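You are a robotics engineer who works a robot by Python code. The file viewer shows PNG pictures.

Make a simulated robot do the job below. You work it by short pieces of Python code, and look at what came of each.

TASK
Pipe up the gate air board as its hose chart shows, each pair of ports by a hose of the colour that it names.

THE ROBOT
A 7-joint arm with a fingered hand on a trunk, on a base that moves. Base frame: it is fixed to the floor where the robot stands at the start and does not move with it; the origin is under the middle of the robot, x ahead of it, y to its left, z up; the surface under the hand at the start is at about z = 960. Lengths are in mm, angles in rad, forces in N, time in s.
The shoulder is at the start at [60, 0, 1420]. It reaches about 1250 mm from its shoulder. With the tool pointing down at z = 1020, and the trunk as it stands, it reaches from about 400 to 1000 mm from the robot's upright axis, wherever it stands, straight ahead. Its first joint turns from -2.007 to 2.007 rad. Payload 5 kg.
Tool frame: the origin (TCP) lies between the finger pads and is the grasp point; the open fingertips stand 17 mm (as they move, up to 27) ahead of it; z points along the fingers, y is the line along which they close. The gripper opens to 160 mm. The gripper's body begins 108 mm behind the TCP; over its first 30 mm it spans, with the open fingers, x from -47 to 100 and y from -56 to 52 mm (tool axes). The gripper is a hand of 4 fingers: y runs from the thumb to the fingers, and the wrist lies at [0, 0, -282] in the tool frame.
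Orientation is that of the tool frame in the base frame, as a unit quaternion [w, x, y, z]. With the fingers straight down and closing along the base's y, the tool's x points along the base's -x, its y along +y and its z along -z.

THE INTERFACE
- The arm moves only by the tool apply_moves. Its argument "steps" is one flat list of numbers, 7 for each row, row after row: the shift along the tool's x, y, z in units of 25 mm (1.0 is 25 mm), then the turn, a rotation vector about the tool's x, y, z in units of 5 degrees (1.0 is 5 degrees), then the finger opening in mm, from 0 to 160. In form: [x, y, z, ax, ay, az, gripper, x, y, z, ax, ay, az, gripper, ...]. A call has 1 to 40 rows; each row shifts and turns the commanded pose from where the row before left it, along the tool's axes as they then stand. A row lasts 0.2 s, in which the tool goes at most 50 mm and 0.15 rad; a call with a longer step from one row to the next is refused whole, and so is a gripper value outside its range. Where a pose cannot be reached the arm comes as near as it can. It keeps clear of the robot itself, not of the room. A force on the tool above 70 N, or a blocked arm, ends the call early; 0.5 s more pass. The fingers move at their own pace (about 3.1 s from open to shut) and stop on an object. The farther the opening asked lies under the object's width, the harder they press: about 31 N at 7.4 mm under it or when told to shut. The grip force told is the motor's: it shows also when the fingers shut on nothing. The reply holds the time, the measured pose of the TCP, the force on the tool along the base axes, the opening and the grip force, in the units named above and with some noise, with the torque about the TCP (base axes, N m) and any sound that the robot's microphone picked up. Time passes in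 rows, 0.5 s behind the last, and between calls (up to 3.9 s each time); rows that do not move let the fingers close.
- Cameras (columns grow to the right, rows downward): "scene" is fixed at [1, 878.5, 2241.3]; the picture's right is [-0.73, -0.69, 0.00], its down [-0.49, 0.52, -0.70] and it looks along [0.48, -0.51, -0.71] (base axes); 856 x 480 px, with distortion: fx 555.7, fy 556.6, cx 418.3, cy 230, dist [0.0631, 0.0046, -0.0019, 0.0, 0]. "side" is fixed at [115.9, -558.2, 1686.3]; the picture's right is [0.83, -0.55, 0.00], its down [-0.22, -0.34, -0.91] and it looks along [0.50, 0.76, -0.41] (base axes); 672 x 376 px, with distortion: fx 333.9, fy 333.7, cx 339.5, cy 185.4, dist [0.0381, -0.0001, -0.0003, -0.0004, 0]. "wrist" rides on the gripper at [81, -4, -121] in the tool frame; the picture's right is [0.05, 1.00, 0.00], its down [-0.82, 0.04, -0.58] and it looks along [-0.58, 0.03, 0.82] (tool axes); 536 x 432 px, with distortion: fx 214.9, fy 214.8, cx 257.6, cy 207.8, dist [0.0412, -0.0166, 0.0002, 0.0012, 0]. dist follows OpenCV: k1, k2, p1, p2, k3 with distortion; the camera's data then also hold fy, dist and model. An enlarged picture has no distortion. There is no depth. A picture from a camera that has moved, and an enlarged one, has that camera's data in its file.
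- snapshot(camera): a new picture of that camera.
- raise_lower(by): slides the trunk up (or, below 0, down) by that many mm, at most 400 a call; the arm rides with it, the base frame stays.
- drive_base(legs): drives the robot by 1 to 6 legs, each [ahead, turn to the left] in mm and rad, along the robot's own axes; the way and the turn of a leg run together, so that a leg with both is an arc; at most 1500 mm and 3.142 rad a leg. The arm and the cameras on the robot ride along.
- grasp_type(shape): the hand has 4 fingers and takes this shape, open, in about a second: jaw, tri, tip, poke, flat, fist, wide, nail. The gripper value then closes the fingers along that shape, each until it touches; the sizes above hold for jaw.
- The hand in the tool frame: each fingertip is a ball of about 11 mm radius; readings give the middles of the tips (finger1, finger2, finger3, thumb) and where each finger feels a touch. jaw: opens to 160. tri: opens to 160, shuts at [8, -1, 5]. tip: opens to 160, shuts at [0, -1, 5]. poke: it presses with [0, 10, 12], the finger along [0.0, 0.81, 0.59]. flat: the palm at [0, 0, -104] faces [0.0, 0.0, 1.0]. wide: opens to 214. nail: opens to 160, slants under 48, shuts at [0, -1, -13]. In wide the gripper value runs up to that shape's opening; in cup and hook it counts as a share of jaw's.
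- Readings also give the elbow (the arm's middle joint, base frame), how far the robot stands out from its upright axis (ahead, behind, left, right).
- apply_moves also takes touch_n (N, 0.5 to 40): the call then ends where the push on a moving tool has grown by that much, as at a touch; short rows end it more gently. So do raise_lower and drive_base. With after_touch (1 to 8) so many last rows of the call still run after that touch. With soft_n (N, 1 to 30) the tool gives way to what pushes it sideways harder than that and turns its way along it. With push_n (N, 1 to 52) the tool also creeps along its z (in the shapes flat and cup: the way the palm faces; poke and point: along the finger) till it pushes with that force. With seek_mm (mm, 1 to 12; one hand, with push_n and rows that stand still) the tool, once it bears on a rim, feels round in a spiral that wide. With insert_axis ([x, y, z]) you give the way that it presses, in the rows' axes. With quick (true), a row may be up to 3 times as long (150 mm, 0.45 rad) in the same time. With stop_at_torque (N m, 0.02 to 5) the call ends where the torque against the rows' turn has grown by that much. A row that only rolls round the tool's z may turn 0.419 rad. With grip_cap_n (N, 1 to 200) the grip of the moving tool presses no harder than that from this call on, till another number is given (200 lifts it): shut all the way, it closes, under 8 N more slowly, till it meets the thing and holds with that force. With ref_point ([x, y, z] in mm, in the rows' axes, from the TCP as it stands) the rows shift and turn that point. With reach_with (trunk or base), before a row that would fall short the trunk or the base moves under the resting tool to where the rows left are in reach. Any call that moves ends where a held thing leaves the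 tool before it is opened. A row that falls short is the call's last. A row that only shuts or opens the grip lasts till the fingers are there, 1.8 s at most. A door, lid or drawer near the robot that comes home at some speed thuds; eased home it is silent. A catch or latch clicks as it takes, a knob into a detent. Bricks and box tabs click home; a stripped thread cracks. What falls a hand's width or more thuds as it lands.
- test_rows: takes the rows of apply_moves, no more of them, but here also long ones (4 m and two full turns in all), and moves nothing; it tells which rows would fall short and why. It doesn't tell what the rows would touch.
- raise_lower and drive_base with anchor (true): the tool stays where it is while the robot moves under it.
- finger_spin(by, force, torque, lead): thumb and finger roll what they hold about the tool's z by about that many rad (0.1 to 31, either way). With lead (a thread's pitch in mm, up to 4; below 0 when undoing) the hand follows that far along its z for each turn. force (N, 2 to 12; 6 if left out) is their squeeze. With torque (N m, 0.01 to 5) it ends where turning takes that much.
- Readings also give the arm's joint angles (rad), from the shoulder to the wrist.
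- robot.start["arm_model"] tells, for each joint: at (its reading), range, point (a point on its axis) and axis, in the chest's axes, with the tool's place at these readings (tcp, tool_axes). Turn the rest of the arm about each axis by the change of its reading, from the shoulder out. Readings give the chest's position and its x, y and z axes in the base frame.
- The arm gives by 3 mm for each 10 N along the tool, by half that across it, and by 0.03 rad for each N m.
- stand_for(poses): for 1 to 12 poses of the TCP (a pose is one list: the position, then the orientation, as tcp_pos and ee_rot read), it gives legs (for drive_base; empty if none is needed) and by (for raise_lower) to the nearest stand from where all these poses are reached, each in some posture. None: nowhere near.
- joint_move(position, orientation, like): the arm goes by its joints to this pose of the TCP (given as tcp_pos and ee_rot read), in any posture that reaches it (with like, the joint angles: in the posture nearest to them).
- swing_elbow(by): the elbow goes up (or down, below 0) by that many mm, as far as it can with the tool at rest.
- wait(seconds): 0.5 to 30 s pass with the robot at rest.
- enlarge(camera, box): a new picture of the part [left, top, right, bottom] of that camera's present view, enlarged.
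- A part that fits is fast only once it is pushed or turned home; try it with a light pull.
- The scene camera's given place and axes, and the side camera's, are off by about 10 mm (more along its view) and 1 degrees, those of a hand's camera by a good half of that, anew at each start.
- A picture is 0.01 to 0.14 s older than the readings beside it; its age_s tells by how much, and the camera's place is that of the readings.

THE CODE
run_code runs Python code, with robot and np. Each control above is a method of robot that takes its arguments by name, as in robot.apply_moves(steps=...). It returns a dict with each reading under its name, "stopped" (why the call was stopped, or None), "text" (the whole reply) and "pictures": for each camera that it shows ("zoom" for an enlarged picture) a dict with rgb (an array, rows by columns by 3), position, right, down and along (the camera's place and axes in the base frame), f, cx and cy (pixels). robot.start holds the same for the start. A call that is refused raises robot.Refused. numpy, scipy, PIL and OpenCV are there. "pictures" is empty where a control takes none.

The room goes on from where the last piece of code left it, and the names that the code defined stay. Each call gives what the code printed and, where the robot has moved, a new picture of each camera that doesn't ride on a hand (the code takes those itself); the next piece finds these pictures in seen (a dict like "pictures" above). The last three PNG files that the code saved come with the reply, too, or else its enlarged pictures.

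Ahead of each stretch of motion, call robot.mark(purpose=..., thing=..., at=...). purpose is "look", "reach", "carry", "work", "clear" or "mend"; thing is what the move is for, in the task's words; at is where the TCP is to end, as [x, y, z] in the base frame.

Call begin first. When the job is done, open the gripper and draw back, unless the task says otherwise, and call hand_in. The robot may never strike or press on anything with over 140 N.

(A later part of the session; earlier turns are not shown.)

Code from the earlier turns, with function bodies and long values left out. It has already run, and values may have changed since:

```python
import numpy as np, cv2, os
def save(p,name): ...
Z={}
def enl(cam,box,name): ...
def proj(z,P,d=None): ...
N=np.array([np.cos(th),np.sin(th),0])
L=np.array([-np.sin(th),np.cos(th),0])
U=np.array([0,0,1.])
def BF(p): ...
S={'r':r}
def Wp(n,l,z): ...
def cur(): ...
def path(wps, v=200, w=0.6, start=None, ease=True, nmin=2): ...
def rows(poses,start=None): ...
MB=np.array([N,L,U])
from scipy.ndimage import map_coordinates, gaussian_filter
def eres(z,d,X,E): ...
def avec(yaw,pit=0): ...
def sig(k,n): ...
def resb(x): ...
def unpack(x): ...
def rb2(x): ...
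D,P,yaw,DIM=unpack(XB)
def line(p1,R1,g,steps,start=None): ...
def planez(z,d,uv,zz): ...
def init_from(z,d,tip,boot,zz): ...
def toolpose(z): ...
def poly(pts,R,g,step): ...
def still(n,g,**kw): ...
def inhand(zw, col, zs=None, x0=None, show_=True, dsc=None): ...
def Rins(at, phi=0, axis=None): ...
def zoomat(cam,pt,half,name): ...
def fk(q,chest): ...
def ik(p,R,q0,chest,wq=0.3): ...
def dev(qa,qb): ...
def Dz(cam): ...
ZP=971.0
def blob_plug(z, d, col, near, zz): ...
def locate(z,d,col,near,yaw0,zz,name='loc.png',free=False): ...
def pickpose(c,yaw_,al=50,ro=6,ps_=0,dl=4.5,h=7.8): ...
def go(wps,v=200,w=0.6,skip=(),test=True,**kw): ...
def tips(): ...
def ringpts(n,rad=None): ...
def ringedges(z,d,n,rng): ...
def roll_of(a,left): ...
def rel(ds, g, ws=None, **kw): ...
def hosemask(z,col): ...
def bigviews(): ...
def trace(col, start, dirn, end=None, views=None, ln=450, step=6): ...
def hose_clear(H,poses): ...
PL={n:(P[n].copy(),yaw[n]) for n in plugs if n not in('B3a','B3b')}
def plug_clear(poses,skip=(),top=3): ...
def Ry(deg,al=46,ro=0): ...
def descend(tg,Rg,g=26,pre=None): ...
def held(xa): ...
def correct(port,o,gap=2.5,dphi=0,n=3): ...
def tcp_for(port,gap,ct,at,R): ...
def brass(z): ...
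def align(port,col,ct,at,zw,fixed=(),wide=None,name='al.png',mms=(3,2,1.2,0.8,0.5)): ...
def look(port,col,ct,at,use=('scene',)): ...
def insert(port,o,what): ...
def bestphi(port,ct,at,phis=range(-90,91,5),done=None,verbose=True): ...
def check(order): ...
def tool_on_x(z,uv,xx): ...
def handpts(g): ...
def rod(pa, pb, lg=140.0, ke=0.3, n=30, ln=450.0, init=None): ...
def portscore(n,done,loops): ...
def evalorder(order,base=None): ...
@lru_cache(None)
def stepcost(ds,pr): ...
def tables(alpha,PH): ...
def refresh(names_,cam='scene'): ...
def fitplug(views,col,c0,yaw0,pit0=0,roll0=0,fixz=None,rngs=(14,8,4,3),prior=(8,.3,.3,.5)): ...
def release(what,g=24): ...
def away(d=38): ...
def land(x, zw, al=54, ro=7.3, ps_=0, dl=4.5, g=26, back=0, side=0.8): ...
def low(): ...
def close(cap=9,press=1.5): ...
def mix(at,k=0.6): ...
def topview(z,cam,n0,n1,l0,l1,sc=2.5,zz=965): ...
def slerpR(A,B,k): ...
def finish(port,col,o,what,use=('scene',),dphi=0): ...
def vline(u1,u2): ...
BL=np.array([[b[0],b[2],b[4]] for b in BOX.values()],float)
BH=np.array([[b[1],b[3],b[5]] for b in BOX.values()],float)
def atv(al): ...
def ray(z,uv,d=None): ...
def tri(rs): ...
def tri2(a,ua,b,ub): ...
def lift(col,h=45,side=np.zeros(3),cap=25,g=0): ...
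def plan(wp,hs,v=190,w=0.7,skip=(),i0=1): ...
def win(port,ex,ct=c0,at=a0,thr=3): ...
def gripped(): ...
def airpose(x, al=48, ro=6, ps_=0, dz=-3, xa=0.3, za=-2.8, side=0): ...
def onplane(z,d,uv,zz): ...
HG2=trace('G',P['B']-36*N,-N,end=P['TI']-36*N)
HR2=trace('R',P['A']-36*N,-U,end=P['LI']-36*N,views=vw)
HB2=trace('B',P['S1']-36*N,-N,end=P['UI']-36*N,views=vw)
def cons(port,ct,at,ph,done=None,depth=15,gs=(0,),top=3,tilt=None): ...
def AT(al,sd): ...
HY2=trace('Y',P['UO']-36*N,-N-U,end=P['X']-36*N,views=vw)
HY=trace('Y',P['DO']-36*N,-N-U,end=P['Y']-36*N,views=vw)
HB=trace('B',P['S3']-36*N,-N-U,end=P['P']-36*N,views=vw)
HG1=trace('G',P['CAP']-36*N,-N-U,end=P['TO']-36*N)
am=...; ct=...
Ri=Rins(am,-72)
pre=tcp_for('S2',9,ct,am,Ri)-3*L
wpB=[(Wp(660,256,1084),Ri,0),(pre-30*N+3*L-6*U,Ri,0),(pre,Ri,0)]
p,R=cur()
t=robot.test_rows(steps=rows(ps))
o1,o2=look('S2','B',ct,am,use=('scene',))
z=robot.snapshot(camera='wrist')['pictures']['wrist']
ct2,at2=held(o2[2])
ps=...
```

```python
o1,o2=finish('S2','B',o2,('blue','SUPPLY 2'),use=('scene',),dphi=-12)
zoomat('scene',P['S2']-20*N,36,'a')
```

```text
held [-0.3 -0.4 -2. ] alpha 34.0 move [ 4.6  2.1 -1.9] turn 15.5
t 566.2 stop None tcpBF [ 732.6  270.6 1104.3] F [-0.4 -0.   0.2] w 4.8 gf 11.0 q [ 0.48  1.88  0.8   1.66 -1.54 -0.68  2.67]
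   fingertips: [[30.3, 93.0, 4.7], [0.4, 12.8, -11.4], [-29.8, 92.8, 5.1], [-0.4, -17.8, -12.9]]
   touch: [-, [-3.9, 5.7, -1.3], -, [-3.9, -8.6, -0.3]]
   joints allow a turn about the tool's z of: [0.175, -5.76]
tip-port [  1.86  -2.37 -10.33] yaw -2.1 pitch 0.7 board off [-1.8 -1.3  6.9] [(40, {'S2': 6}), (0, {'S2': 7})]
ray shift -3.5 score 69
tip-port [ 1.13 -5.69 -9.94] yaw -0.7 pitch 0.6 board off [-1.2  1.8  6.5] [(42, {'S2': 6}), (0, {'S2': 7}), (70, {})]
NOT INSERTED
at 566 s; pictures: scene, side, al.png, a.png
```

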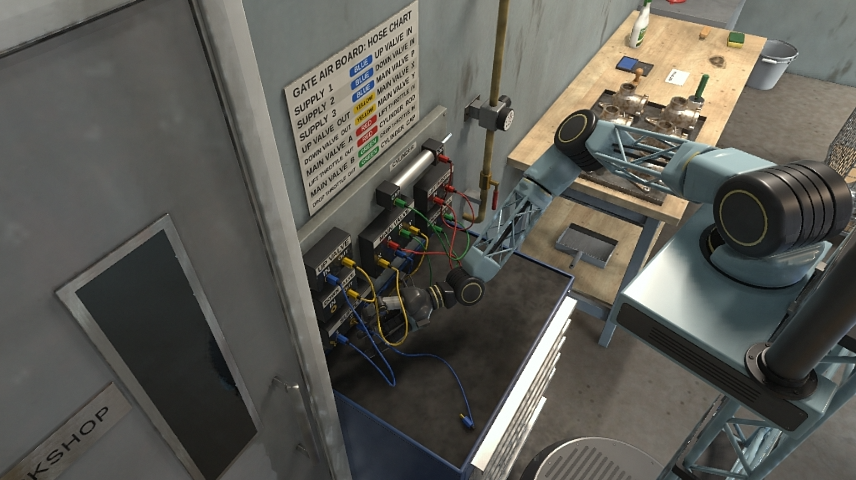

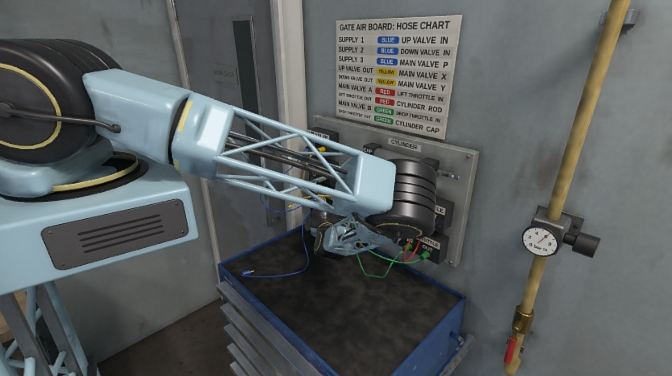

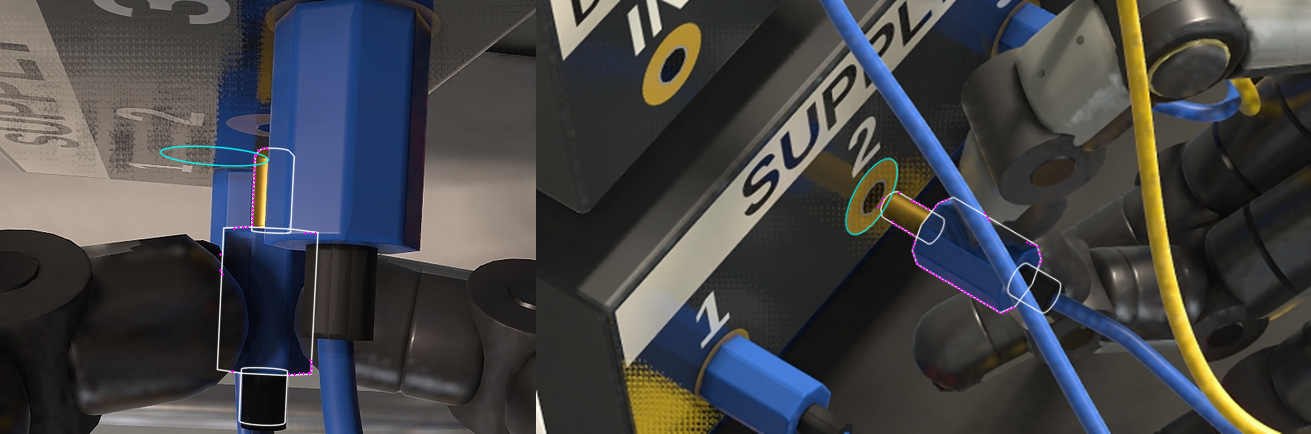

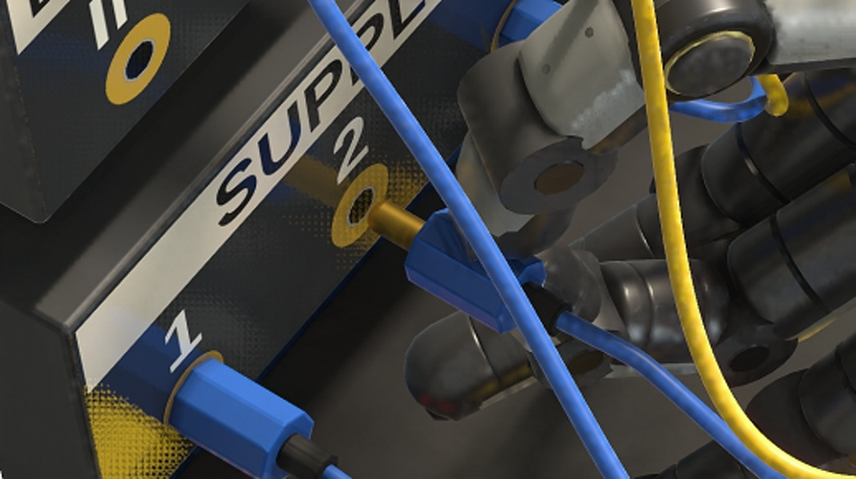

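```python
zw=enl('wrist',[232,140,292,188],'zw'); zs=zoomat('scene',P['S2']-8*N,14,'zs')
pp,RR=toolpose(zw); tipw=pp+RR@(ct2+26*at2)
print('pred tip px',proj(zw,tipw,D['wrist']).round(1),'pred port px',proj(zw,P['S2']+MB.T@np.array([4.3,-2.3,-4.1]),D['wrist']).round(1),'tip-port by pose',(MB@(tipw-P['S2'])-[4.3,-2.3,-4.1]).round(1))
print('scene port px',proj(zs,P['S2'],D['scene']).round(1), zw['f'],zs['f'])
```

```text
pred tip px [221.7 212.5] pred port px [231.  155.4] tip-port by pose [-4.6 -1.1  0.6]
scene port px [400.4 225.2] 1921.8 8532.1
at 566 s; pictures: zw.png, zs.png
```

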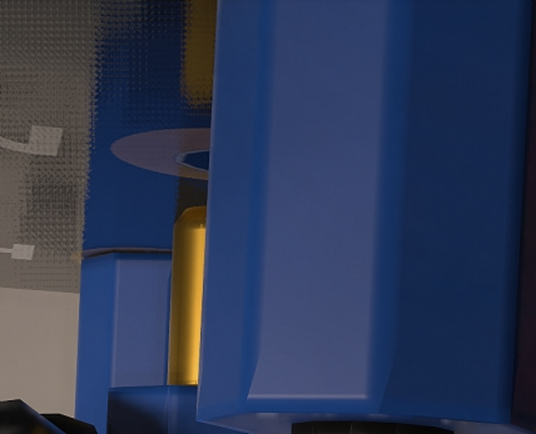

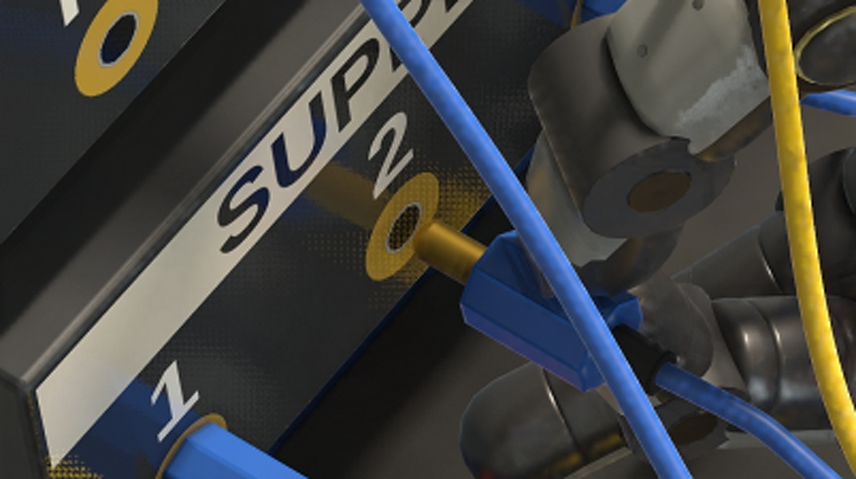

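```python
r=insert('S2',(np.array([-4.7,-0.3,0.0]),N,None),('blue','SUPPLY 2'))
zoomat('scene',P['S2']-20*N,30,'a')
```

```text
t 568.4 stop stopped in row 7: the force on the tool changed by as much as was asked; the commanded pose now lies on the row's line, as far along as the tool got tcpBF [ 742.9  270.3 1104.4] F [ 1.1 -0.9  0.7] w 3.6 gf 22.7 q [ 0.47  1.87  0.8   1.64 -1.55 -0.68  2.69]
   fingertips: [[29.3, 94.0, 5.8], [0.4, 12.8, -11.4], [-30.1, 94.1, 4.2], [-0.3, -16.6, -13.7]]
   touch: [-, [-4.1, 5.6, -1.6], -, [-2.4, -9.0, -0.5]]
   joints allow a turn about the tool's z of: [0.175, -5.76]
   stopped in row 7: the force on the tool changed by as much as was asked; the commanded pose now lies on the row's line, as far along as the tool got
depth 5.6
t 570.2 stop None tcpBF [ 751.1  269.7 1103.9] F [-14.8  -0.7   1.4] w 2.5 gf 25.2 q [ 0.45  1.87  0.8   1.61 -1.57 -0.69  2.73]
   fingertips: [[29.8, 95.2, 4.8], [0.4, 12.8, -11.4], [-30.1, 94.1, 4.2], [-0.4, -16.3, -12.2]]
   touch: [-, [-2.1, 6.8, -1.2], -, [-3.0, -9.3, -1.1]]
   joints allow a turn about the tool's z of: [0.175, -4.712]
   heard: snap
depth 13.9
SNAP S2
at 570 s; pictures: scene, side, zw.png, a.png
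```

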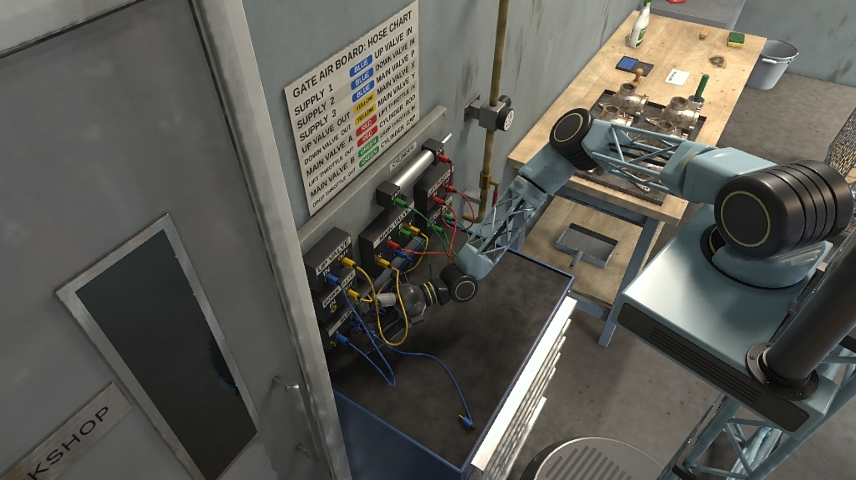

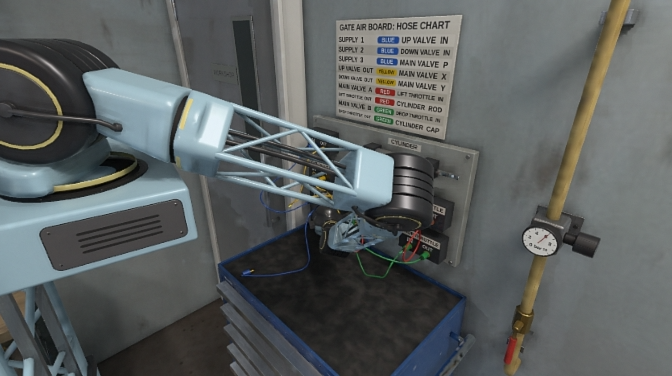

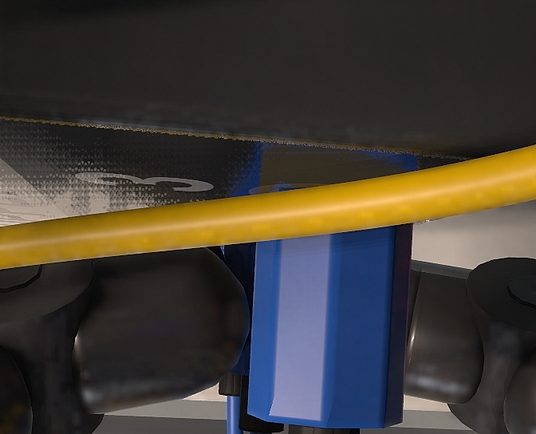

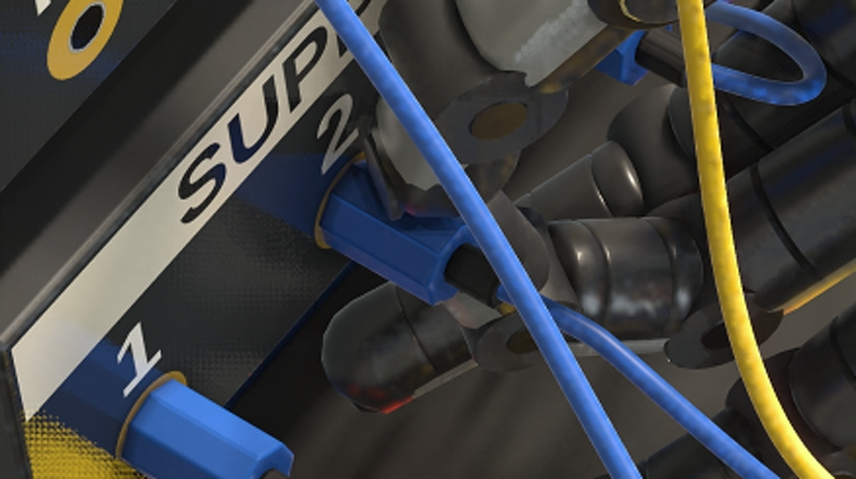

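```python
release('blue plug in SUPPLY 2',g=22)
p,R=cur(); print(BF(p))
Rq=Rins(AT(42,0),-62)
wp=[(p-42*N-7*L,R,22),(Wp(660,240,1100),slerpR(R,Rq,0.4),22),(Wp(590,190,1110),Rq,22)]
ps=plan(wp,dict(HY2=HY2,HY=HY,HB=HB,HB2=HB2,HR2=HR2),v=130,w=0.6,i0=0)
for i in range(len(ps)): print(i,BF(ps[i][0]).round(),hose_clear(HY2,[ps[i]])[:2],BF(ps[i][0]+ps[i][1]@np.array([-30,125,-15])).round())
```

```text
t 572.1 stop None tcpBF [ 748.7  271.4 1103.6] F [0.3 0.5 0.1] w 24.6 gf 0.1 q [ 0.46  1.87  0.8   1.62 -1.56 -0.69  2.71]
   fingertips: [[30.4, 124.8, -15.0], [-0.4, 22.3, -12.7], [-31.0, 124.9, -14.9], [0.1, -27.5, -15.2]]
   joints allow a turn about the tool's z of: [0.175, -5.76]
[ 748.7  271.4 1103.6]
rows 10
HY2 [((-2, 4, 54), 'th'), ((29, 0, 70), 'palm')]
HY [((-11, 2, 12), 'th'), ((-9, 1, 36), 'f1')]
HB [((-5, 0, 14), 'f1'), ((2, 0, 13), 'palm')]
HB2 [((50, 0, 0), 'nail'), ((55, 0, 0), 'th')]
HR2 [((-28, 0, 43), 'wr'), ((52, 6, 47), 'cam')]
[((3.8, 0), ('nail', 'S2')), ((4.4, 0), ('th', 'S2')), ((8.5, 0), ('f2', 'S2'))]
[((6.6, 4), ('f3', 'tray')), ((10.4, 0), ('nail', 'SUP')), ((12.4, 1), ('f1', 'tray'))]
every row is in reach
0 [ 741.  271. 1104.] [((25, 0, 64), 'th'), ((29, 0, 70), 'palm')] [711. 263. 978.]
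1 [ 725.  269. 1104.] [((21, 0, 62), 'th'), ((31, 0, 69), 'palm')] [695. 261. 978.]
2 [ 703.  263. 1104.] [((11, 0, 60), 'th'), ((38, 0, 67), 'palm')] [673. 254. 978.]
3 [ 683.  254. 1102.] [((2, 0, 57), 'th'), ((50, 0, 66), 'palm')] [653. 238. 977.]
4 [ 664.  242. 1100.] [((-2, 0, 54), 'th'), ((56, 0, 34), 'nail')] [634. 218. 977.]
5 [ 645.  230. 1100.] [((7, 0, 52), 'th'), ((59, 0, 39), 'nail')] [614. 198. 979.]
6 [ 626.  218. 1102.] [((19, 0, 51), 'th'), ((60, 0, 43), 'nail')] [595. 179. 983.]
7 [ 608.  205. 1105.] [((32, 0, 50), 'th'), ((66, 0, 43), 'nail')] [577. 160. 988.]
8 [ 596.  195. 1108.] [((42, 0, 50), 'th'), ((74, 0, 44), 'nail')] [564. 146. 993.]
9 [ 590.  190. 1110.] [((48, 0, 50), 'th'), ((78, 0, 47), 'nail')] [558. 139. 995.]
at 572 s; pictures: scene, side
```

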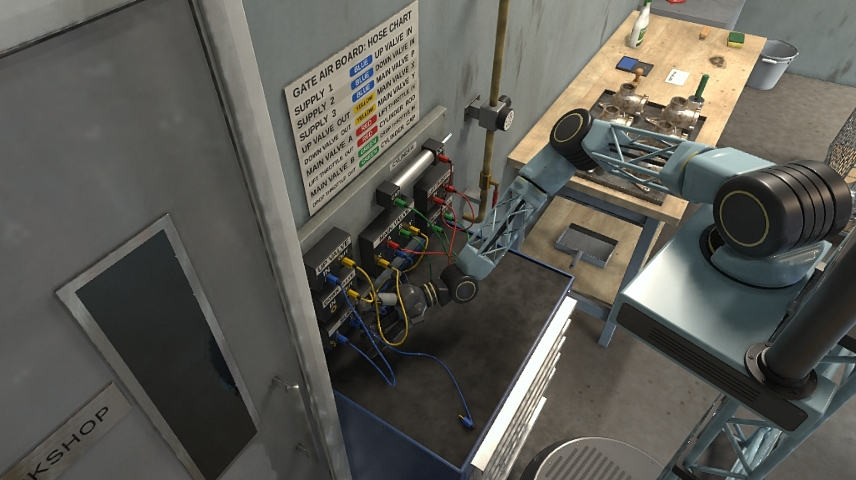

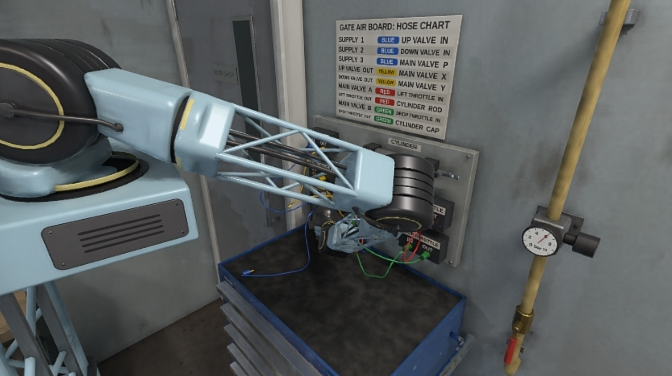

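```python
z=zoomat('scene',Wp(425,275,971),30,'tmp'); os.remove('tmp.png'); x=locate(z,D['scene'],'B',Wp(422,282,ZP),np.radians(-5),ZP); PL['B1b']=(x[:3],x[3])
c2,y2=PL['B1b']
vw=(robot.enlarge(camera='scene',box=[330,300,510,445])['pictures']['zoom'],robot.enlarge(camera='side',box=[230,195,350,295])['pictures']['zoom'])
HB1=trace('B',P['S2']-36*N,-N-0.5*U,end=c2-22*avec(y2),views=vw); print([BF(h).round().astype(int).tolist() for h in HB1[::4]])
z=robot.snapshot(camera='wrist')['pictures']['wrist']; save(z,'c.png')
```

```text
plug [419.2 284.6 971. ] yaw -10.5 pitch -0.3 roll -1.8 inl 124 131
[[722, 272, 1108], [700, 270, 1100], [678, 267, 1091], [660, 264, 1075], [638, 261, 1066], [615, 257, 1067], [593, 251, 1075], [571, 245, 1082], [548, 241, 1087], [524, 241, 1087], [501, 246, 1082], [481, 256, 1075], [461, 268, 1067], [442, 280, 1058], [424, 292, 1049], [409, 303, 1035], [396, 317, 1020], [380, 329, 1007], [364, 339, 992]]
at 572 s; pictures: loc.png, tr.png, c.png
```

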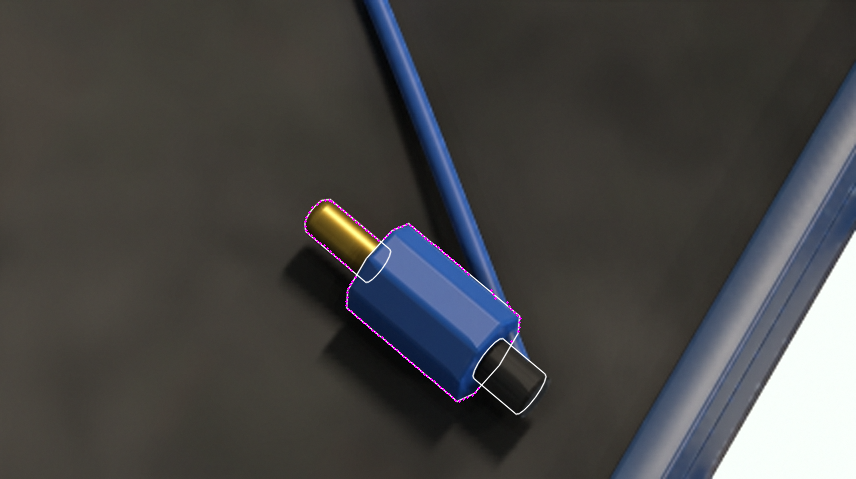

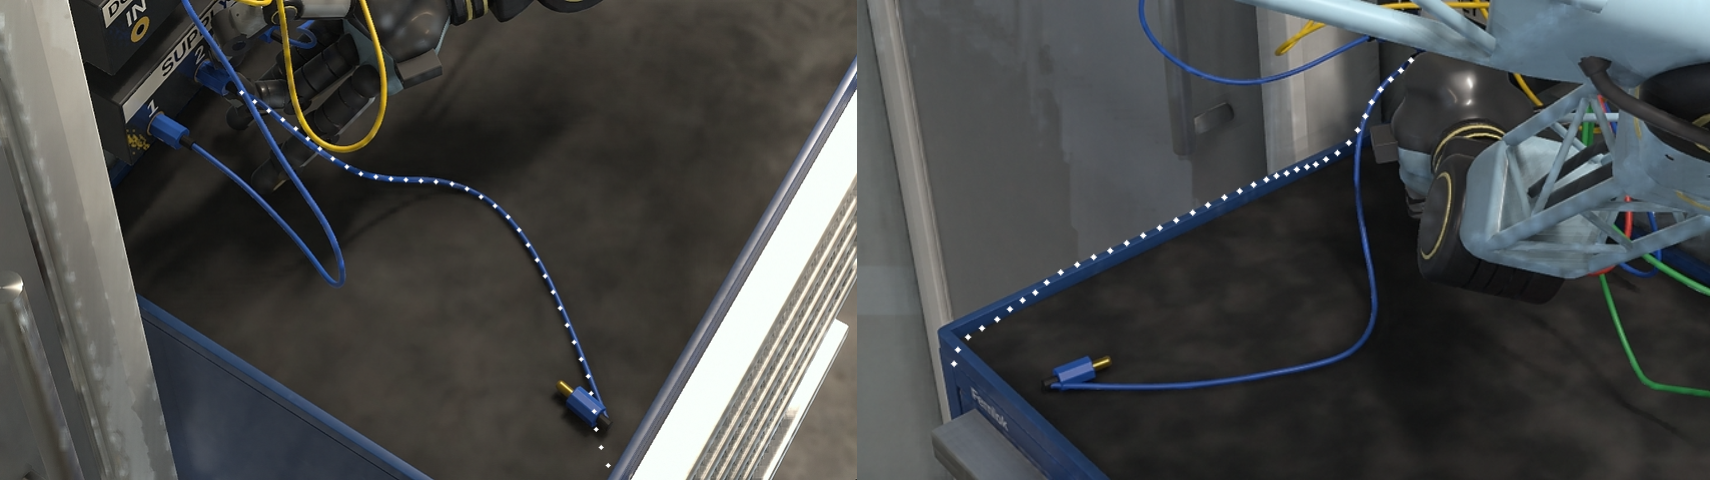

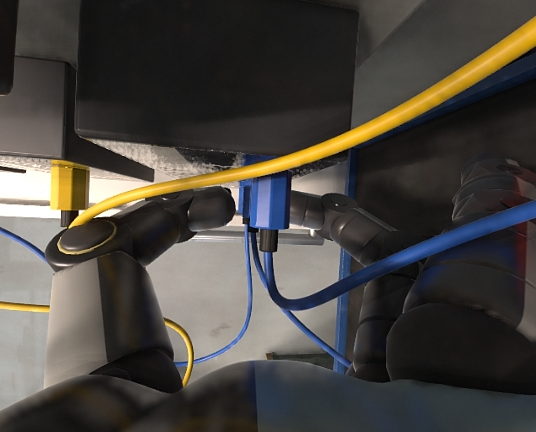

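```python
vb=dict(vw[1]); im=vb['rgb'].copy(); k=im.shape[0]/480
cv2.line(im,(int((945-857)*k),int(338*k)),(int((1343-857)*k),int(150*k)),(40,40,40),int(26*k)); vb['rgb']=im; vb.pop('ch',None)
HB1=trace('B',c2-20*avec(y2)-3*U,avec(np.radians(-35)),end=P['S2']-36*N,views=(vw[0],vb))[::-1]; print([BF(h).round().astype(int).tolist() for h in HB1[::4]])
for i in range(len(ps)): print(i,BF(ps[i][0]).round(),hose_clear(HB1[8:],[ps[i]])[:2],BF(ps[i][0]+ps[i][1]@np.array([-30,125,-15])).round())
```

```text
[[718, 272, 1109], [696, 270, 1098], [678, 267, 1083], [662, 262, 1066], [650, 251, 1048], [638, 240, 1030], [631, 226, 1013], [624, 209, 997], [612, 194, 983], [595, 180, 973], [572, 177, 968], [549, 180, 966], [527, 189, 966], [506, 201, 965], [487, 215, 965], [468, 230, 965], [449, 245, 967], [431, 261, 968], [414, 277, 969]]
0 [ 741.  271. 1104.] [((29, 0, 11), 'f3'), ((46, 0, 0), 'f2')] [711. 263. 978.]
1 [ 725.  269. 1104.] [((19, 0, 14), 'f3'), ((31, 0, 0), 'f2')] [695. 261. 978.]
2 [ 703.  263. 1104.] [((3, 0, 16), 'f3'), ((13, 0, 0), 'f2')] [673. 254. 978.]
3 [ 683.  254. 1102.] [((-4, 0, 18), 'f3'), ((10, 0, 0), 'nail')] [653. 238. 977.]
4 [ 664.  242. 1100.] [((-10, 0, 21), 'f3'), ((22, 0, 8), 'f2')] [634. 218. 977.]
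5 [ 645.  230. 1100.] [((-10, 0, 24), 'f3'), ((35, 0, 11), 'f2')] [614. 198. 979.]
6 [ 626.  218. 1102.] [((-3, 0, 27), 'f3'), ((47, 0, 24), 'f1')] [595. 179. 983.]
7 [ 608.  205. 1105.] [((14, 0, 31), 'f3'), ((57, 0, 28), 'f1')] [577. 160. 988.]
8 [ 596.  195. 1108.] [((28, 0, 33), 'f3'), ((68, 0, 28), 'f1')] [564. 146. 993.]
9 [ 590.  190. 1110.] [((36, 0, 34), 'f3'), ((75, 0, 29), 'f1')] [558. 139. 995.]
at 572 s; pictures: tr.png
```

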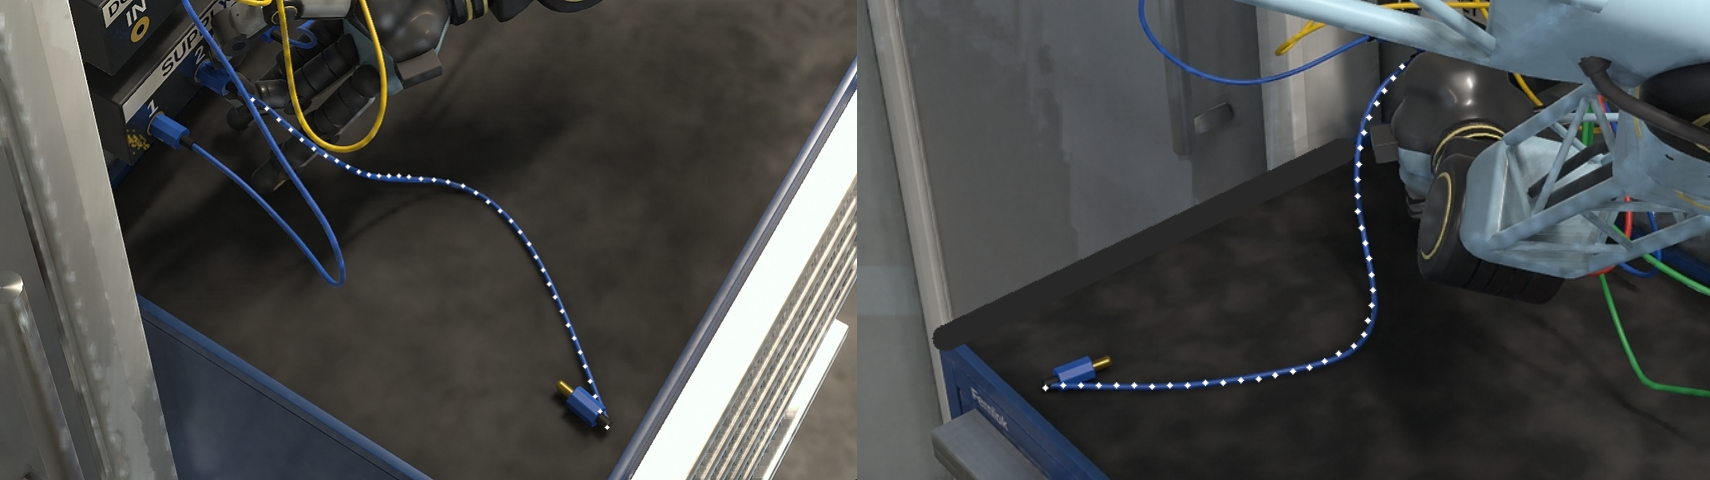

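```python
p,R=cur()
Rh=Ry(35,50,11); hp=HB1[35]; print(BF(hp))
th=hp+4*avec(np.radians(35))+1*U
wp=[(p-40*N-9*L,R,22),(Wp(690,218,1104),slerpR(R,Rh,0.06),22),(Wp(630,160,1100),slerpR(R,Rh,0.35),22),(Wp(565,150,1055),slerpR(R,Rh,0.85),24),(th+24*U-10*avec(np.radians(35)),Rh,24)]
ps=plan(wp,dict(HY2=HY2,HY=HY,HB=HB,HB1=HB1[8:],HR2=HR2,HG2=HG2,HG1=HG1),v=140,w=0.7,i0=0)
for i in range(len(ps)): print(i,BF(ps[i][0]).round(),hose_clear(HB1[8:],[ps[i]])[:1],hose_clear(HY,[ps[i]])[:2],hose_clear(HR2,[ps[i]])[:1],hose_clear(HG2,[ps[i]])[:1])
```

```text
[599.1 183.6 975.7]
rows 18
HY2 [((2, 3, 61), 'th'), ((29, 0, 70), 'palm')]
HY [((-12, 3, 57), 'cam'), ((-8, 3, 20), 'th')]
HB [((-5, 0, 12), 'f1'), ((2, 0, 13), 'palm')]
HB1 [((10, 2, 17), 'f3'), ((22, 2, 0), 'f2')]
HR2 [((-27, 0, 43), 'wr'), ((-4, 5, 44), 'palm')]
HG2 [((-16, 5, 16), 'cam'), ((1, 11, 32), 'f1')]
HG1 [((38, 4, 41), 'wr'), ((60, 8, 36), 'cam')]
[((3.6, 0), ('nail', 'S2')), ((4.6, 0), ('th', 'S2')), ((8.4, 0), ('f2', 'S2'))]
[((8.0, 0), ('f3', 'tray')), ((11.9, 0), ('nail', 'SUP')), ((12.6, 1), ('f1', 'tray'))]
every row is in reach
0 [ 739.  272. 1104.] [((27, 0, 11), 'f3')] [((-4, 0, 40), 'palm'), ((-2, 0, 37), 'f1')] [((-27, 0, 43), 'wr')] [((11, 0, 24), 'wr')]
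1 [ 720.  269. 1104.] [((14, 0, 14), 'f3')] [((-7, 0, 35), 'f1'), ((-2, 0, 11), 'th')] [((-12, 0, 42), 'wr')] [((30, 0, 24), 'wr')]
2 [ 702.  251. 1104.] [((10, 0, 17), 'f3')] [((-8, 0, 14), 'th'), ((-2, 0, 53), 'cam')] [((-2, 0, 42), 'wr')] [((46, 0, 24), 'wr')]
3 [ 693.  225. 1104.] [((21, 0, 20), 'f3')] [((-12, 0, 57), 'cam'), ((-8, 0, 20), 'th')] [((8, 0, 41), 'wr')] [((24, 0, 28), 'palm')]
4 [ 680.  202. 1104.] [((37, 0, 23), 'f3')] [((-3, 0, 60), 'cam'), ((0, 0, 29), 'f2')] [((15, 0, 44), 'wr')] [((5, 0, 19), 'cam')]
5 [ 662.  183. 1103.] [((54, 0, 25), 'f3')] [((19, 0, 62), 'cam'), ((24, 0, 29), 'nail')] [((-4, 0, 44), 'palm')] [((-16, 0, 16), 'cam')]
6 [ 645.  168. 1102.] [((72, 0, 28), 'f3')] [((40, 0, 64), 'cam'), ((45, 0, 30), 'nail')] [((-3, 0, 42), 'palm')] [((4, 0, 15), 'cam')]
7 [ 631.  160. 1100.] [((89, 0, 28), 'f3')] [((57, 0, 64), 'cam'), ((60, 0, 30), 'nail')] [((4, 0, 44), 'palm')] [((11, 0, 31), 'f1')]
8 [ 620.  157. 1098.] [((102, 0, 17), 'nail')] [((67, 0, 53), 'f1'), ((68, 0, 49), 'f2')] [((13, 0, 44), 'f1')] [((7, 0, 32), 'f1')]
9 [ 607.  154. 1094.] [((104, 0, 19), 'nail')] [((69, 0, 53), 'f1'), ((77, 0, 49), 'f2')] [((15, 0, 44), 'f1')] [((2, 0, 32), 'f1')]
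10 [ 594.  153. 1089.] [((106, 0, 20), 'nail')] [((70, 0, 53), 'f1'), ((87, 0, 50), 'f2')] [((17, 0, 44), 'f1')] [((1, 0, 32), 'f1')]
11 [ 582.  151. 1081.] [((104, 0, 27), 'nail')] [((70, 0, 53), 'f1'), ((97, 0, 51), 'f2')] [((17, 0, 44), 'f1')] [((1, 0, 32), 'f1')]
12 [ 572.  150. 1072.] [((99, 0, 29), 'nail')] [((70, 0, 53), 'f1'), ((107, 0, 51), 'f2')] [((20, 0, 44), 'f1')] [((5, 0, 30), 'f1')]
13 [ 566.  150. 1060.] [((89, 0, 34), 'nail')] [((69, 0, 54), 'f1'), ((113, 0, 50), 'f2')] [((24, 0, 44), 'f1')] [((10, 0, 29), 'f1')]
14 [ 569.  154. 1042.] [((69, 0, 34), 'nail')] [((63, 0, 53), 'f1'), ((114, 0, 49), 'f2')] [((34, 0, 44), 'f1')] [((14, 0, 30), 'f1')]
15 [ 580.  167. 1022.] [((45, 0, 33), 'nail')] [((54, 0, 51), 'f1'), ((103, 0, 34), 'f2')] [((56, 0, 44), 'f1')] [((27, 0, 31), 'f1')]
16 [ 590.  176. 1008.] [((30, 0, 29), 'nail')] [((48, 0, 49), 'f1'), ((94, 0, 34), 'f2')] [((72, 0, 44), 'f1')] [((38, 0, 37), 'f3')]
17 [ 594.  180. 1001.] [((23, 0, 29), 'nail')] [((46, 0, 48), 'f1'), ((91, 0, 34), 'f2')] [((80, 0, 44), 'f1')] [((42, 0, 37), 'f3')]
at 572 s; pictures: scene, side
```

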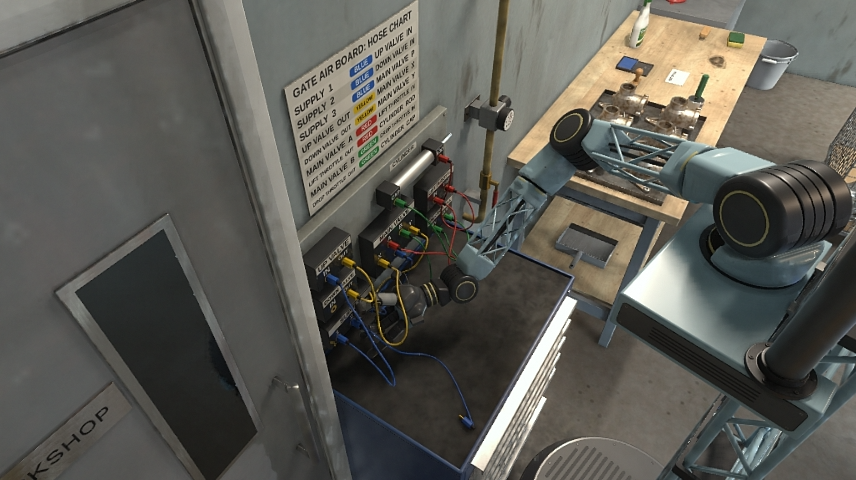

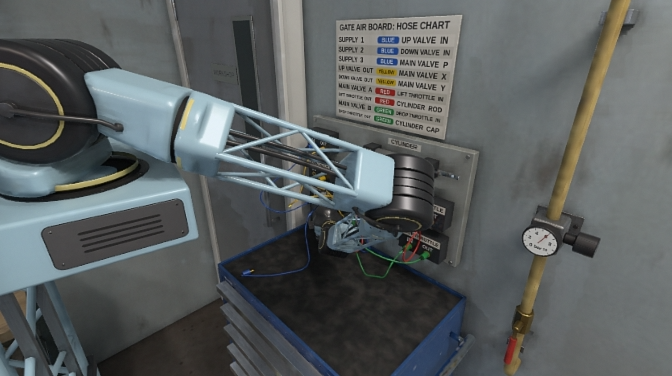

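```python
from scipy.spatial import cKDTree
def mkcost(hs,g=22,floor=True):
    HP=handpts(g); C=np.array([h[1] for h in HP]); rr=np.array([h[2] for h in HP])
    trees=[(cKDTree(H),w_,m_) for H,w_,m_ in hs]
    def cost(ps):
        Q=np.concatenate([p_+C@R_.T for p_,R_,_ in ps]); r_=np.tile(rr,len(ps)); c=0
        for t,w_,m_ in trees:
            d=t.query(Q)[0]-r_-2; c+=w_*(np.clip(m_-d,0,None).reshape(len(ps),-1).max(1)**2).sum()
        q=Q@MB.T; d=np.maximum(BL[None]-q[:,None],q[:,None]-BH[None]); dd=(np.where(d.max(2)>0,np.linalg.norm(np.maximum(d,0),axis=2),d.max(2))).min(1)-r_
        c+=8*(np.clip(7-dd,0,None).reshape(len(ps),-1).max(1)**2).sum()
        return c
    return cost
cost=mkcost([(HY2,0.5,12),(HY[44:],1.5,14),(HG2,1.5,16),(HR2,0.4,12),(HB1[10:],0.7,8),(HB2,1,12),(HG1,1,15)])
R0,p0=R,p; Re=Rh; pe=th+24*U-10*avec(np.radians(35))
def mk(v):
    w1=(p0-42*N-6*L,R0,22)
    w2=(Wp(*v[0:3]),Rins(AT(v[4],0),v[3]),22); w3=(Wp(*v[5:8]),slerpR(R0,Re,np.clip(v[8],0,1)),23)
    return [w1,w2,w3,(pe,Re,24)]
def f(v):
    ps=path(mk(v),v=70,w=0.35,ease=False); return cost(ps[2:])+len(ps)*6
v=np.array([660,240,1088,-65,44,585,190,1060,0.6]); sg=np.array([12,12,6,6,4,15,15,12,0.08]); best=f(v); rng=np.random.default_rng(1)
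for it in range(260):
    v2=v+sg*rng.normal(size=9)*(rng.random(9)<0.5)*(1 if it<150 else 0.5); c_=f(v2)
    if c_<best: best,v=c_,v2
print(best,v.round(2)); wp=mk(v)
ps=plan(wp,dict(HY2=HY2,HYr=HY[44:],HB1=HB1[8:],HR2=HR2,HG2=HG2,HG1=HG1),v=140,w=0.7,i0=0)
for i in range(len(ps)): print(i,BF(ps[i][0]).round(),hose_clear(HB1[8:],[ps[i]])[:1],hose_clear(HY,[ps[i]])[:1],hose_clear(HY2,[ps[i]])[:1],hose_clear(HG2,[ps[i]])[:1])
```

```text
1408.751735761172 [ 5.88050e+02  2.17980e+02  1.10382e+03 -6.82400e+01  4.05200e+01
  6.04450e+02  2.19910e+02  1.05989e+03  5.60000e-01]
rows 19
HY2 [((-4, 3, 55), 'th'), ((29, 0, 70), 'palm')]
HYr [((2, 2, 8), 'cam'), ((7, 0, 0), 'palm')]
HB1 [((-5, 2, 16), 'f3'), ((7, 2, 0), 'f2')]
HR2 [((-27, 0, 43), 'wr'), ((52, 5, 46), 'cam')]
HG2 [((11, 0, 24), 'wr'), ((40, 4, 20), 'cam')]
HG1 [((52, 0, 40), 'wr'), ((108, 7, 36), 'cam')]
[((4.1, 0), ('nail', 'S2')), ((5.1, 0), ('th', 'S2')), ((9.0, 0), ('f2', 'S2'))]
[((7.9, 1), ('f3', 'tray')), ((12.2, 0), ('nail', 'SUP')), ((12.7, 1), ('f1', 'tray'))]
every row is in reach
0 [ 739.  270. 1104.] [((28, 0, 11), 'f3')] [((-5, 0, 40), 'palm')] [((24, 0, 64), 'th')] [((11, 0, 24), 'wr')]
1 [ 719.  268. 1104.] [((14, 0, 14), 'f3')] [((-7, 0, 35), 'f1')] [((18, 0, 61), 'th')] [((30, 0, 24), 'wr')]
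2 [ 692.  262. 1104.] [((-5, 0, 16), 'f3')] [((-6, 0, 13), 'th')] [((8, 0, 58), 'th')] [((60, 0, 24), 'wr')]
3 [ 666.  252. 1104.] [((-2, 0, 19), 'f3')] [((12, 0, 15), 'th')] [((-4, 0, 55), 'th')] [((45, 0, 21), 'cam')]
4 [ 641.  242. 1104.] [((12, 0, 22), 'f3')] [((35, 0, 16), 'th')] [((5, 0, 52), 'th')] [((40, 0, 20), 'cam')]
5 [ 615.  231. 1104.] [((15, 0, 24), 'f1')] [((59, 0, 20), 'nail')] [((19, 0, 48), 'th')] [((51, 0, 20), 'cam')]
6 [ 591.  219. 1104.] [((7, 0, 34), 'f3')] [((83, 0, 21), 'nail')] [((33, 0, 47), 'th')] [((73, 0, 18), 'cam')]
7 [ 589.  218. 1102.] [((8, 0, 34), 'f3')] [((85, 0, 21), 'nail')] [((34, 0, 46), 'th')] [((79, 0, 18), 'cam')]
8 [ 593.  219. 1095.] [((14, 0, 31), 'f3')] [((81, 0, 26), 'nail')] [((33, 0, 44), 'th')] [((80, 0, 17), 'cam')]
9 [ 597.  219. 1086.] [((23, 0, 30), 'f3')] [((78, 0, 26), 'nail')] [((36, 0, 44), 'th')] [((81, 0, 17), 'cam')]
10 [ 601.  220. 1076.] [((36, 0, 29), 'f3')] [((69, 0, 38), 'f1')] [((41, 0, 44), 'th')] [((74, 0, 33), 'f1')]
11 [ 604.  220. 1066.] [((47, 0, 14), 'nail')] [((59, 0, 39), 'f1')] [((49, 0, 43), 'th')] [((69, 0, 32), 'f1')]
12 [ 604.  220. 1057.] [((42, 0, 15), 'nail')] [((51, 0, 39), 'f1')] [((59, 0, 43), 'th')] [((67, 0, 32), 'f1')]
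13 [ 604.  217. 1048.] [((37, 0, 17), 'nail')] [((46, 0, 40), 'f1')] [((73, 0, 43), 'th')] [((64, 0, 32), 'f1')]
14 [ 602.  211. 1037.] [((35, 0, 19), 'nail')] [((44, 0, 43), 'f1')] [((69, 0, 53), 'cam')] [((60, 0, 32), 'f1')]
15 [ 600.  202. 1026.] [((33, 0, 21), 'nail')] [((43, 0, 45), 'f1')] [((69, 0, 52), 'cam')] [((55, 0, 32), 'f1')]
16 [ 598.  192. 1014.] [((30, 0, 25), 'nail')] [((44, 0, 46), 'f1')] [((74, 0, 51), 'cam')] [((50, 0, 32), 'f1')]
17 [ 595.  184. 1005.] [((27, 0, 27), 'nail')] [((45, 0, 47), 'f1')] [((79, 0, 48), 'cam')] [((45, 0, 37), 'f3')]
18 [ 594.  180. 1001.] [((23, 0, 29), 'nail')] [((46, 0, 48), 'f1')] [((82, 0, 48), 'cam')] [((42, 0, 37), 'f3')]
at 572 s; pictures: scene, side
```

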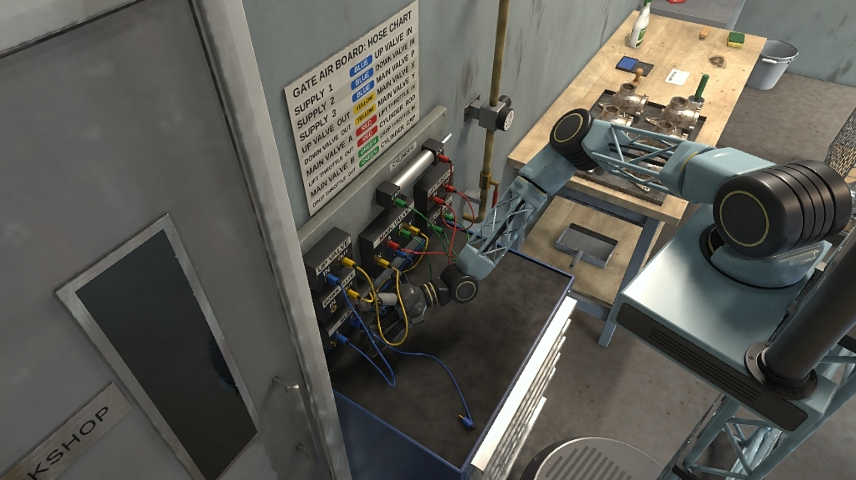

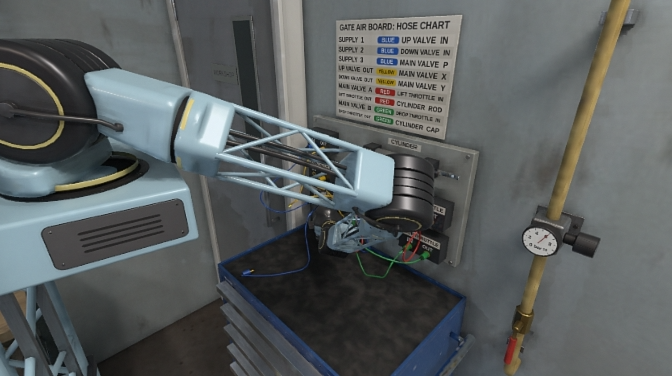

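```python
robot.mark(purpose='reach',thing='blue hose, to pull its folded plug away from the rim',at=th.round().tolist())
wp=[(p0-42*N-6*L,R0,22),(Wp(612,228,1103),Rins(AT(40.5,0),-69),22),(Wp(590,208,1060),slerpR(R0,Re,0.58),23),(pe,Re,24)]
ps=plan(wp,dict(HB1=HB1[8:],HG2=HG2,HY2=HY2),v=140,w=0.7,i0=0)
go(wp,v=140,w=0.7)
zw=enl('wrist',[150,100,370,277],'zw')
p,R=cur(); zoomat('scene',Wp(540,230,1000),80,'a'); zoomat('side',Wp(560,220,1010),55,'b')
```

```text
rows 18
HB1 [((-5, 2, 16), 'f3'), ((7, 2, 0), 'f2')]
HG2 [((11, 0, 24), 'wr'), ((42, 17, 37), 'f3')]
HY2 [((-5, 3, 55), 'th'), ((29, 0, 70), 'palm')]
[((4.1, 0), ('nail', 'S2')), ((5.1, 0), ('th', 'S2')), ((9.0, 0), ('f2', 'S2'))]
[((7.9, 1), ('f3', 'tray')), ((12.2, 0), ('nail', 'SUP')), ((12.6, 1), ('f1', 'tray'))]
every row is in reach
[((7.9, 1), ('f3', 'tray')), ((12.2, 0), ('nail', 'SUP')), ((12.6, 1), ('f1', 'tray'))]
t 576.2 stop None tcpBF [ 594.5  176.8 1001.2] F [ 0.5 -0.6  0.1] w 24.3 gf 0.1 q [-0.05  1.54  0.31  2.09 -0.24 -1.22  0.78]
   fingertips: [[30.4, 124.8, -15.0], [0.6, 22.7, -12.5], [-30.5, 124.3, -14.8], [0.0, -25.3, -14.9]]
   joints allow a turn about the tool's z of: [1.571, -2.967]
   err [ 0.3 -3.3  0.5] [ 0.19 -0.08  0.39]
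at 576 s; pictures: scene, side, zw.png, a.png, b.png
```

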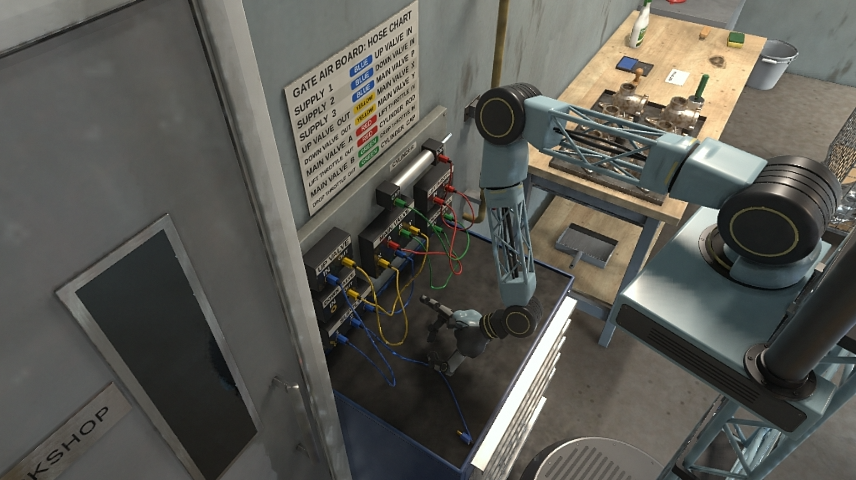

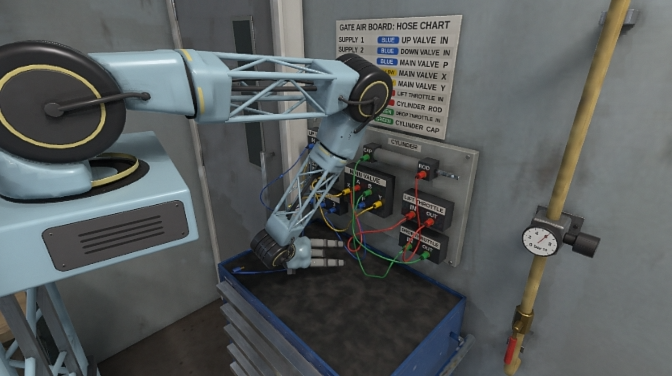

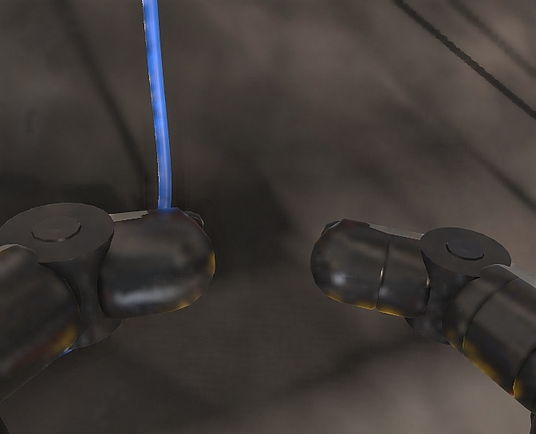

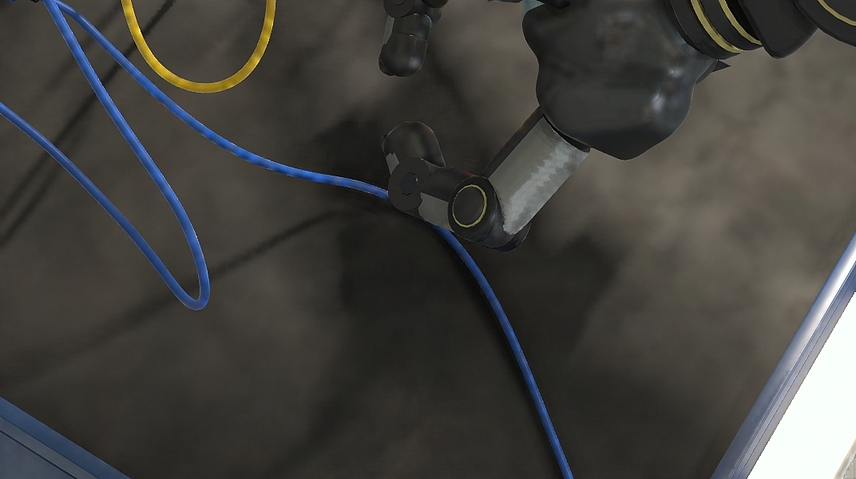

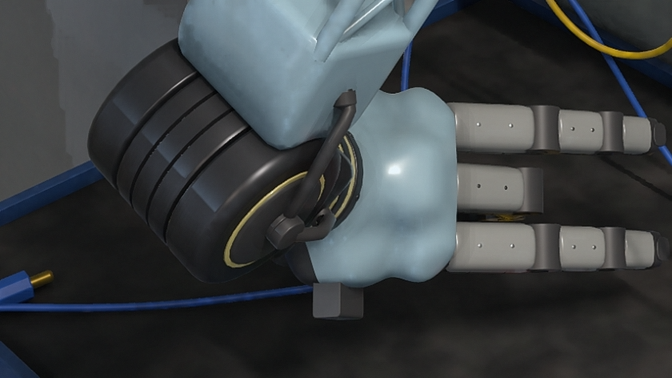

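```python
z=zoomat('scene',Wp(410,310,971),30,'tmp'); os.remove('tmp.png')
zs=Z['a']
def curve(z,col,lo,hi,axis):
    m=hosemask(z,col); return m
# intersect scene-curve rays with the wrist curve
from scipy.ndimage import distance_transform_edt as edt
zw2=robot.enlarge(camera='wrist',box=[140,20,370,205])['pictures']['zoom']; save(zw2,'b.png')
mw=hosemask(zw2,'B'); dt=edt(~mw); ms=hosemask(zs,'B')
pts=[]
for u in range(190,390,15):
    vs=[v_ for v_ in range(100,215) if ms[v_,u] and abs(v_-np.interp(u,[190,240,300,350,388],[122,152,174,183,195]))<8]
    if not vs: continue
    o,d=ray(zs,(u,np.mean(vs)),D['scene']); X=np.array([o+d*(zz-o[2])/d[2] for zz in np.arange(960,1070,0.5)])
    uv=proj(zw2,X,D['wrist']); ok=(uv[:,0]>=0)&(uv[:,0]<535)&(uv[:,1]>=0)&(uv[:,1]<430)
    c_=np.where(ok,map_coordinates(dt,[uv[:,1],uv[:,0]],order=1,mode='nearest'),99); k=np.where(c_<=c_.min()+0.01)[0]
    pts.append(X[k].mean(0)); print(u,BF(pts[-1]),c_.min().round(1))
for uv in ((445,232),(480,280),(520,355),(565,470)): print(uv,BF(onplane(zs,D['scene'],uv,965.5)))
save(z,'a.png')
```

```text
190 [ 654.9  255.9 1041. ] 30.1
205 [ 644.8  258.  1043.5] 0.0
220 [ 638.8  255.  1036.5] 0.0
235 [ 633.7  250.5 1027.5] 0.0
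250 [ 629.   245.4 1018.8] 0.0
265 [ 624.2  240.3 1010.2] 0.0
280 [ 619.5  234.8 1002.5] 0.0
295 [614.7 229.4 995.8] 0.0
310 [610.  223.8 989.5] 0.0
325 [604.8 218.6 984.2] 0.0
340 [599.7 213.3 978.3] 0.0
355 [594.1 208.8 974.8] 0.0
370 [586.1 207.8 977.2] 16.6
385 [578.9 205.8 973.3] 41.6
(445, 232) [546.6 203.  965.5]
(480, 280) [519.4 215.9 965.5]
(520, 355) [483.9 239.2 965.5]
(565, 470) [438.4 277.1 965.5]
at 576 s; pictures: b.png, a.png
```

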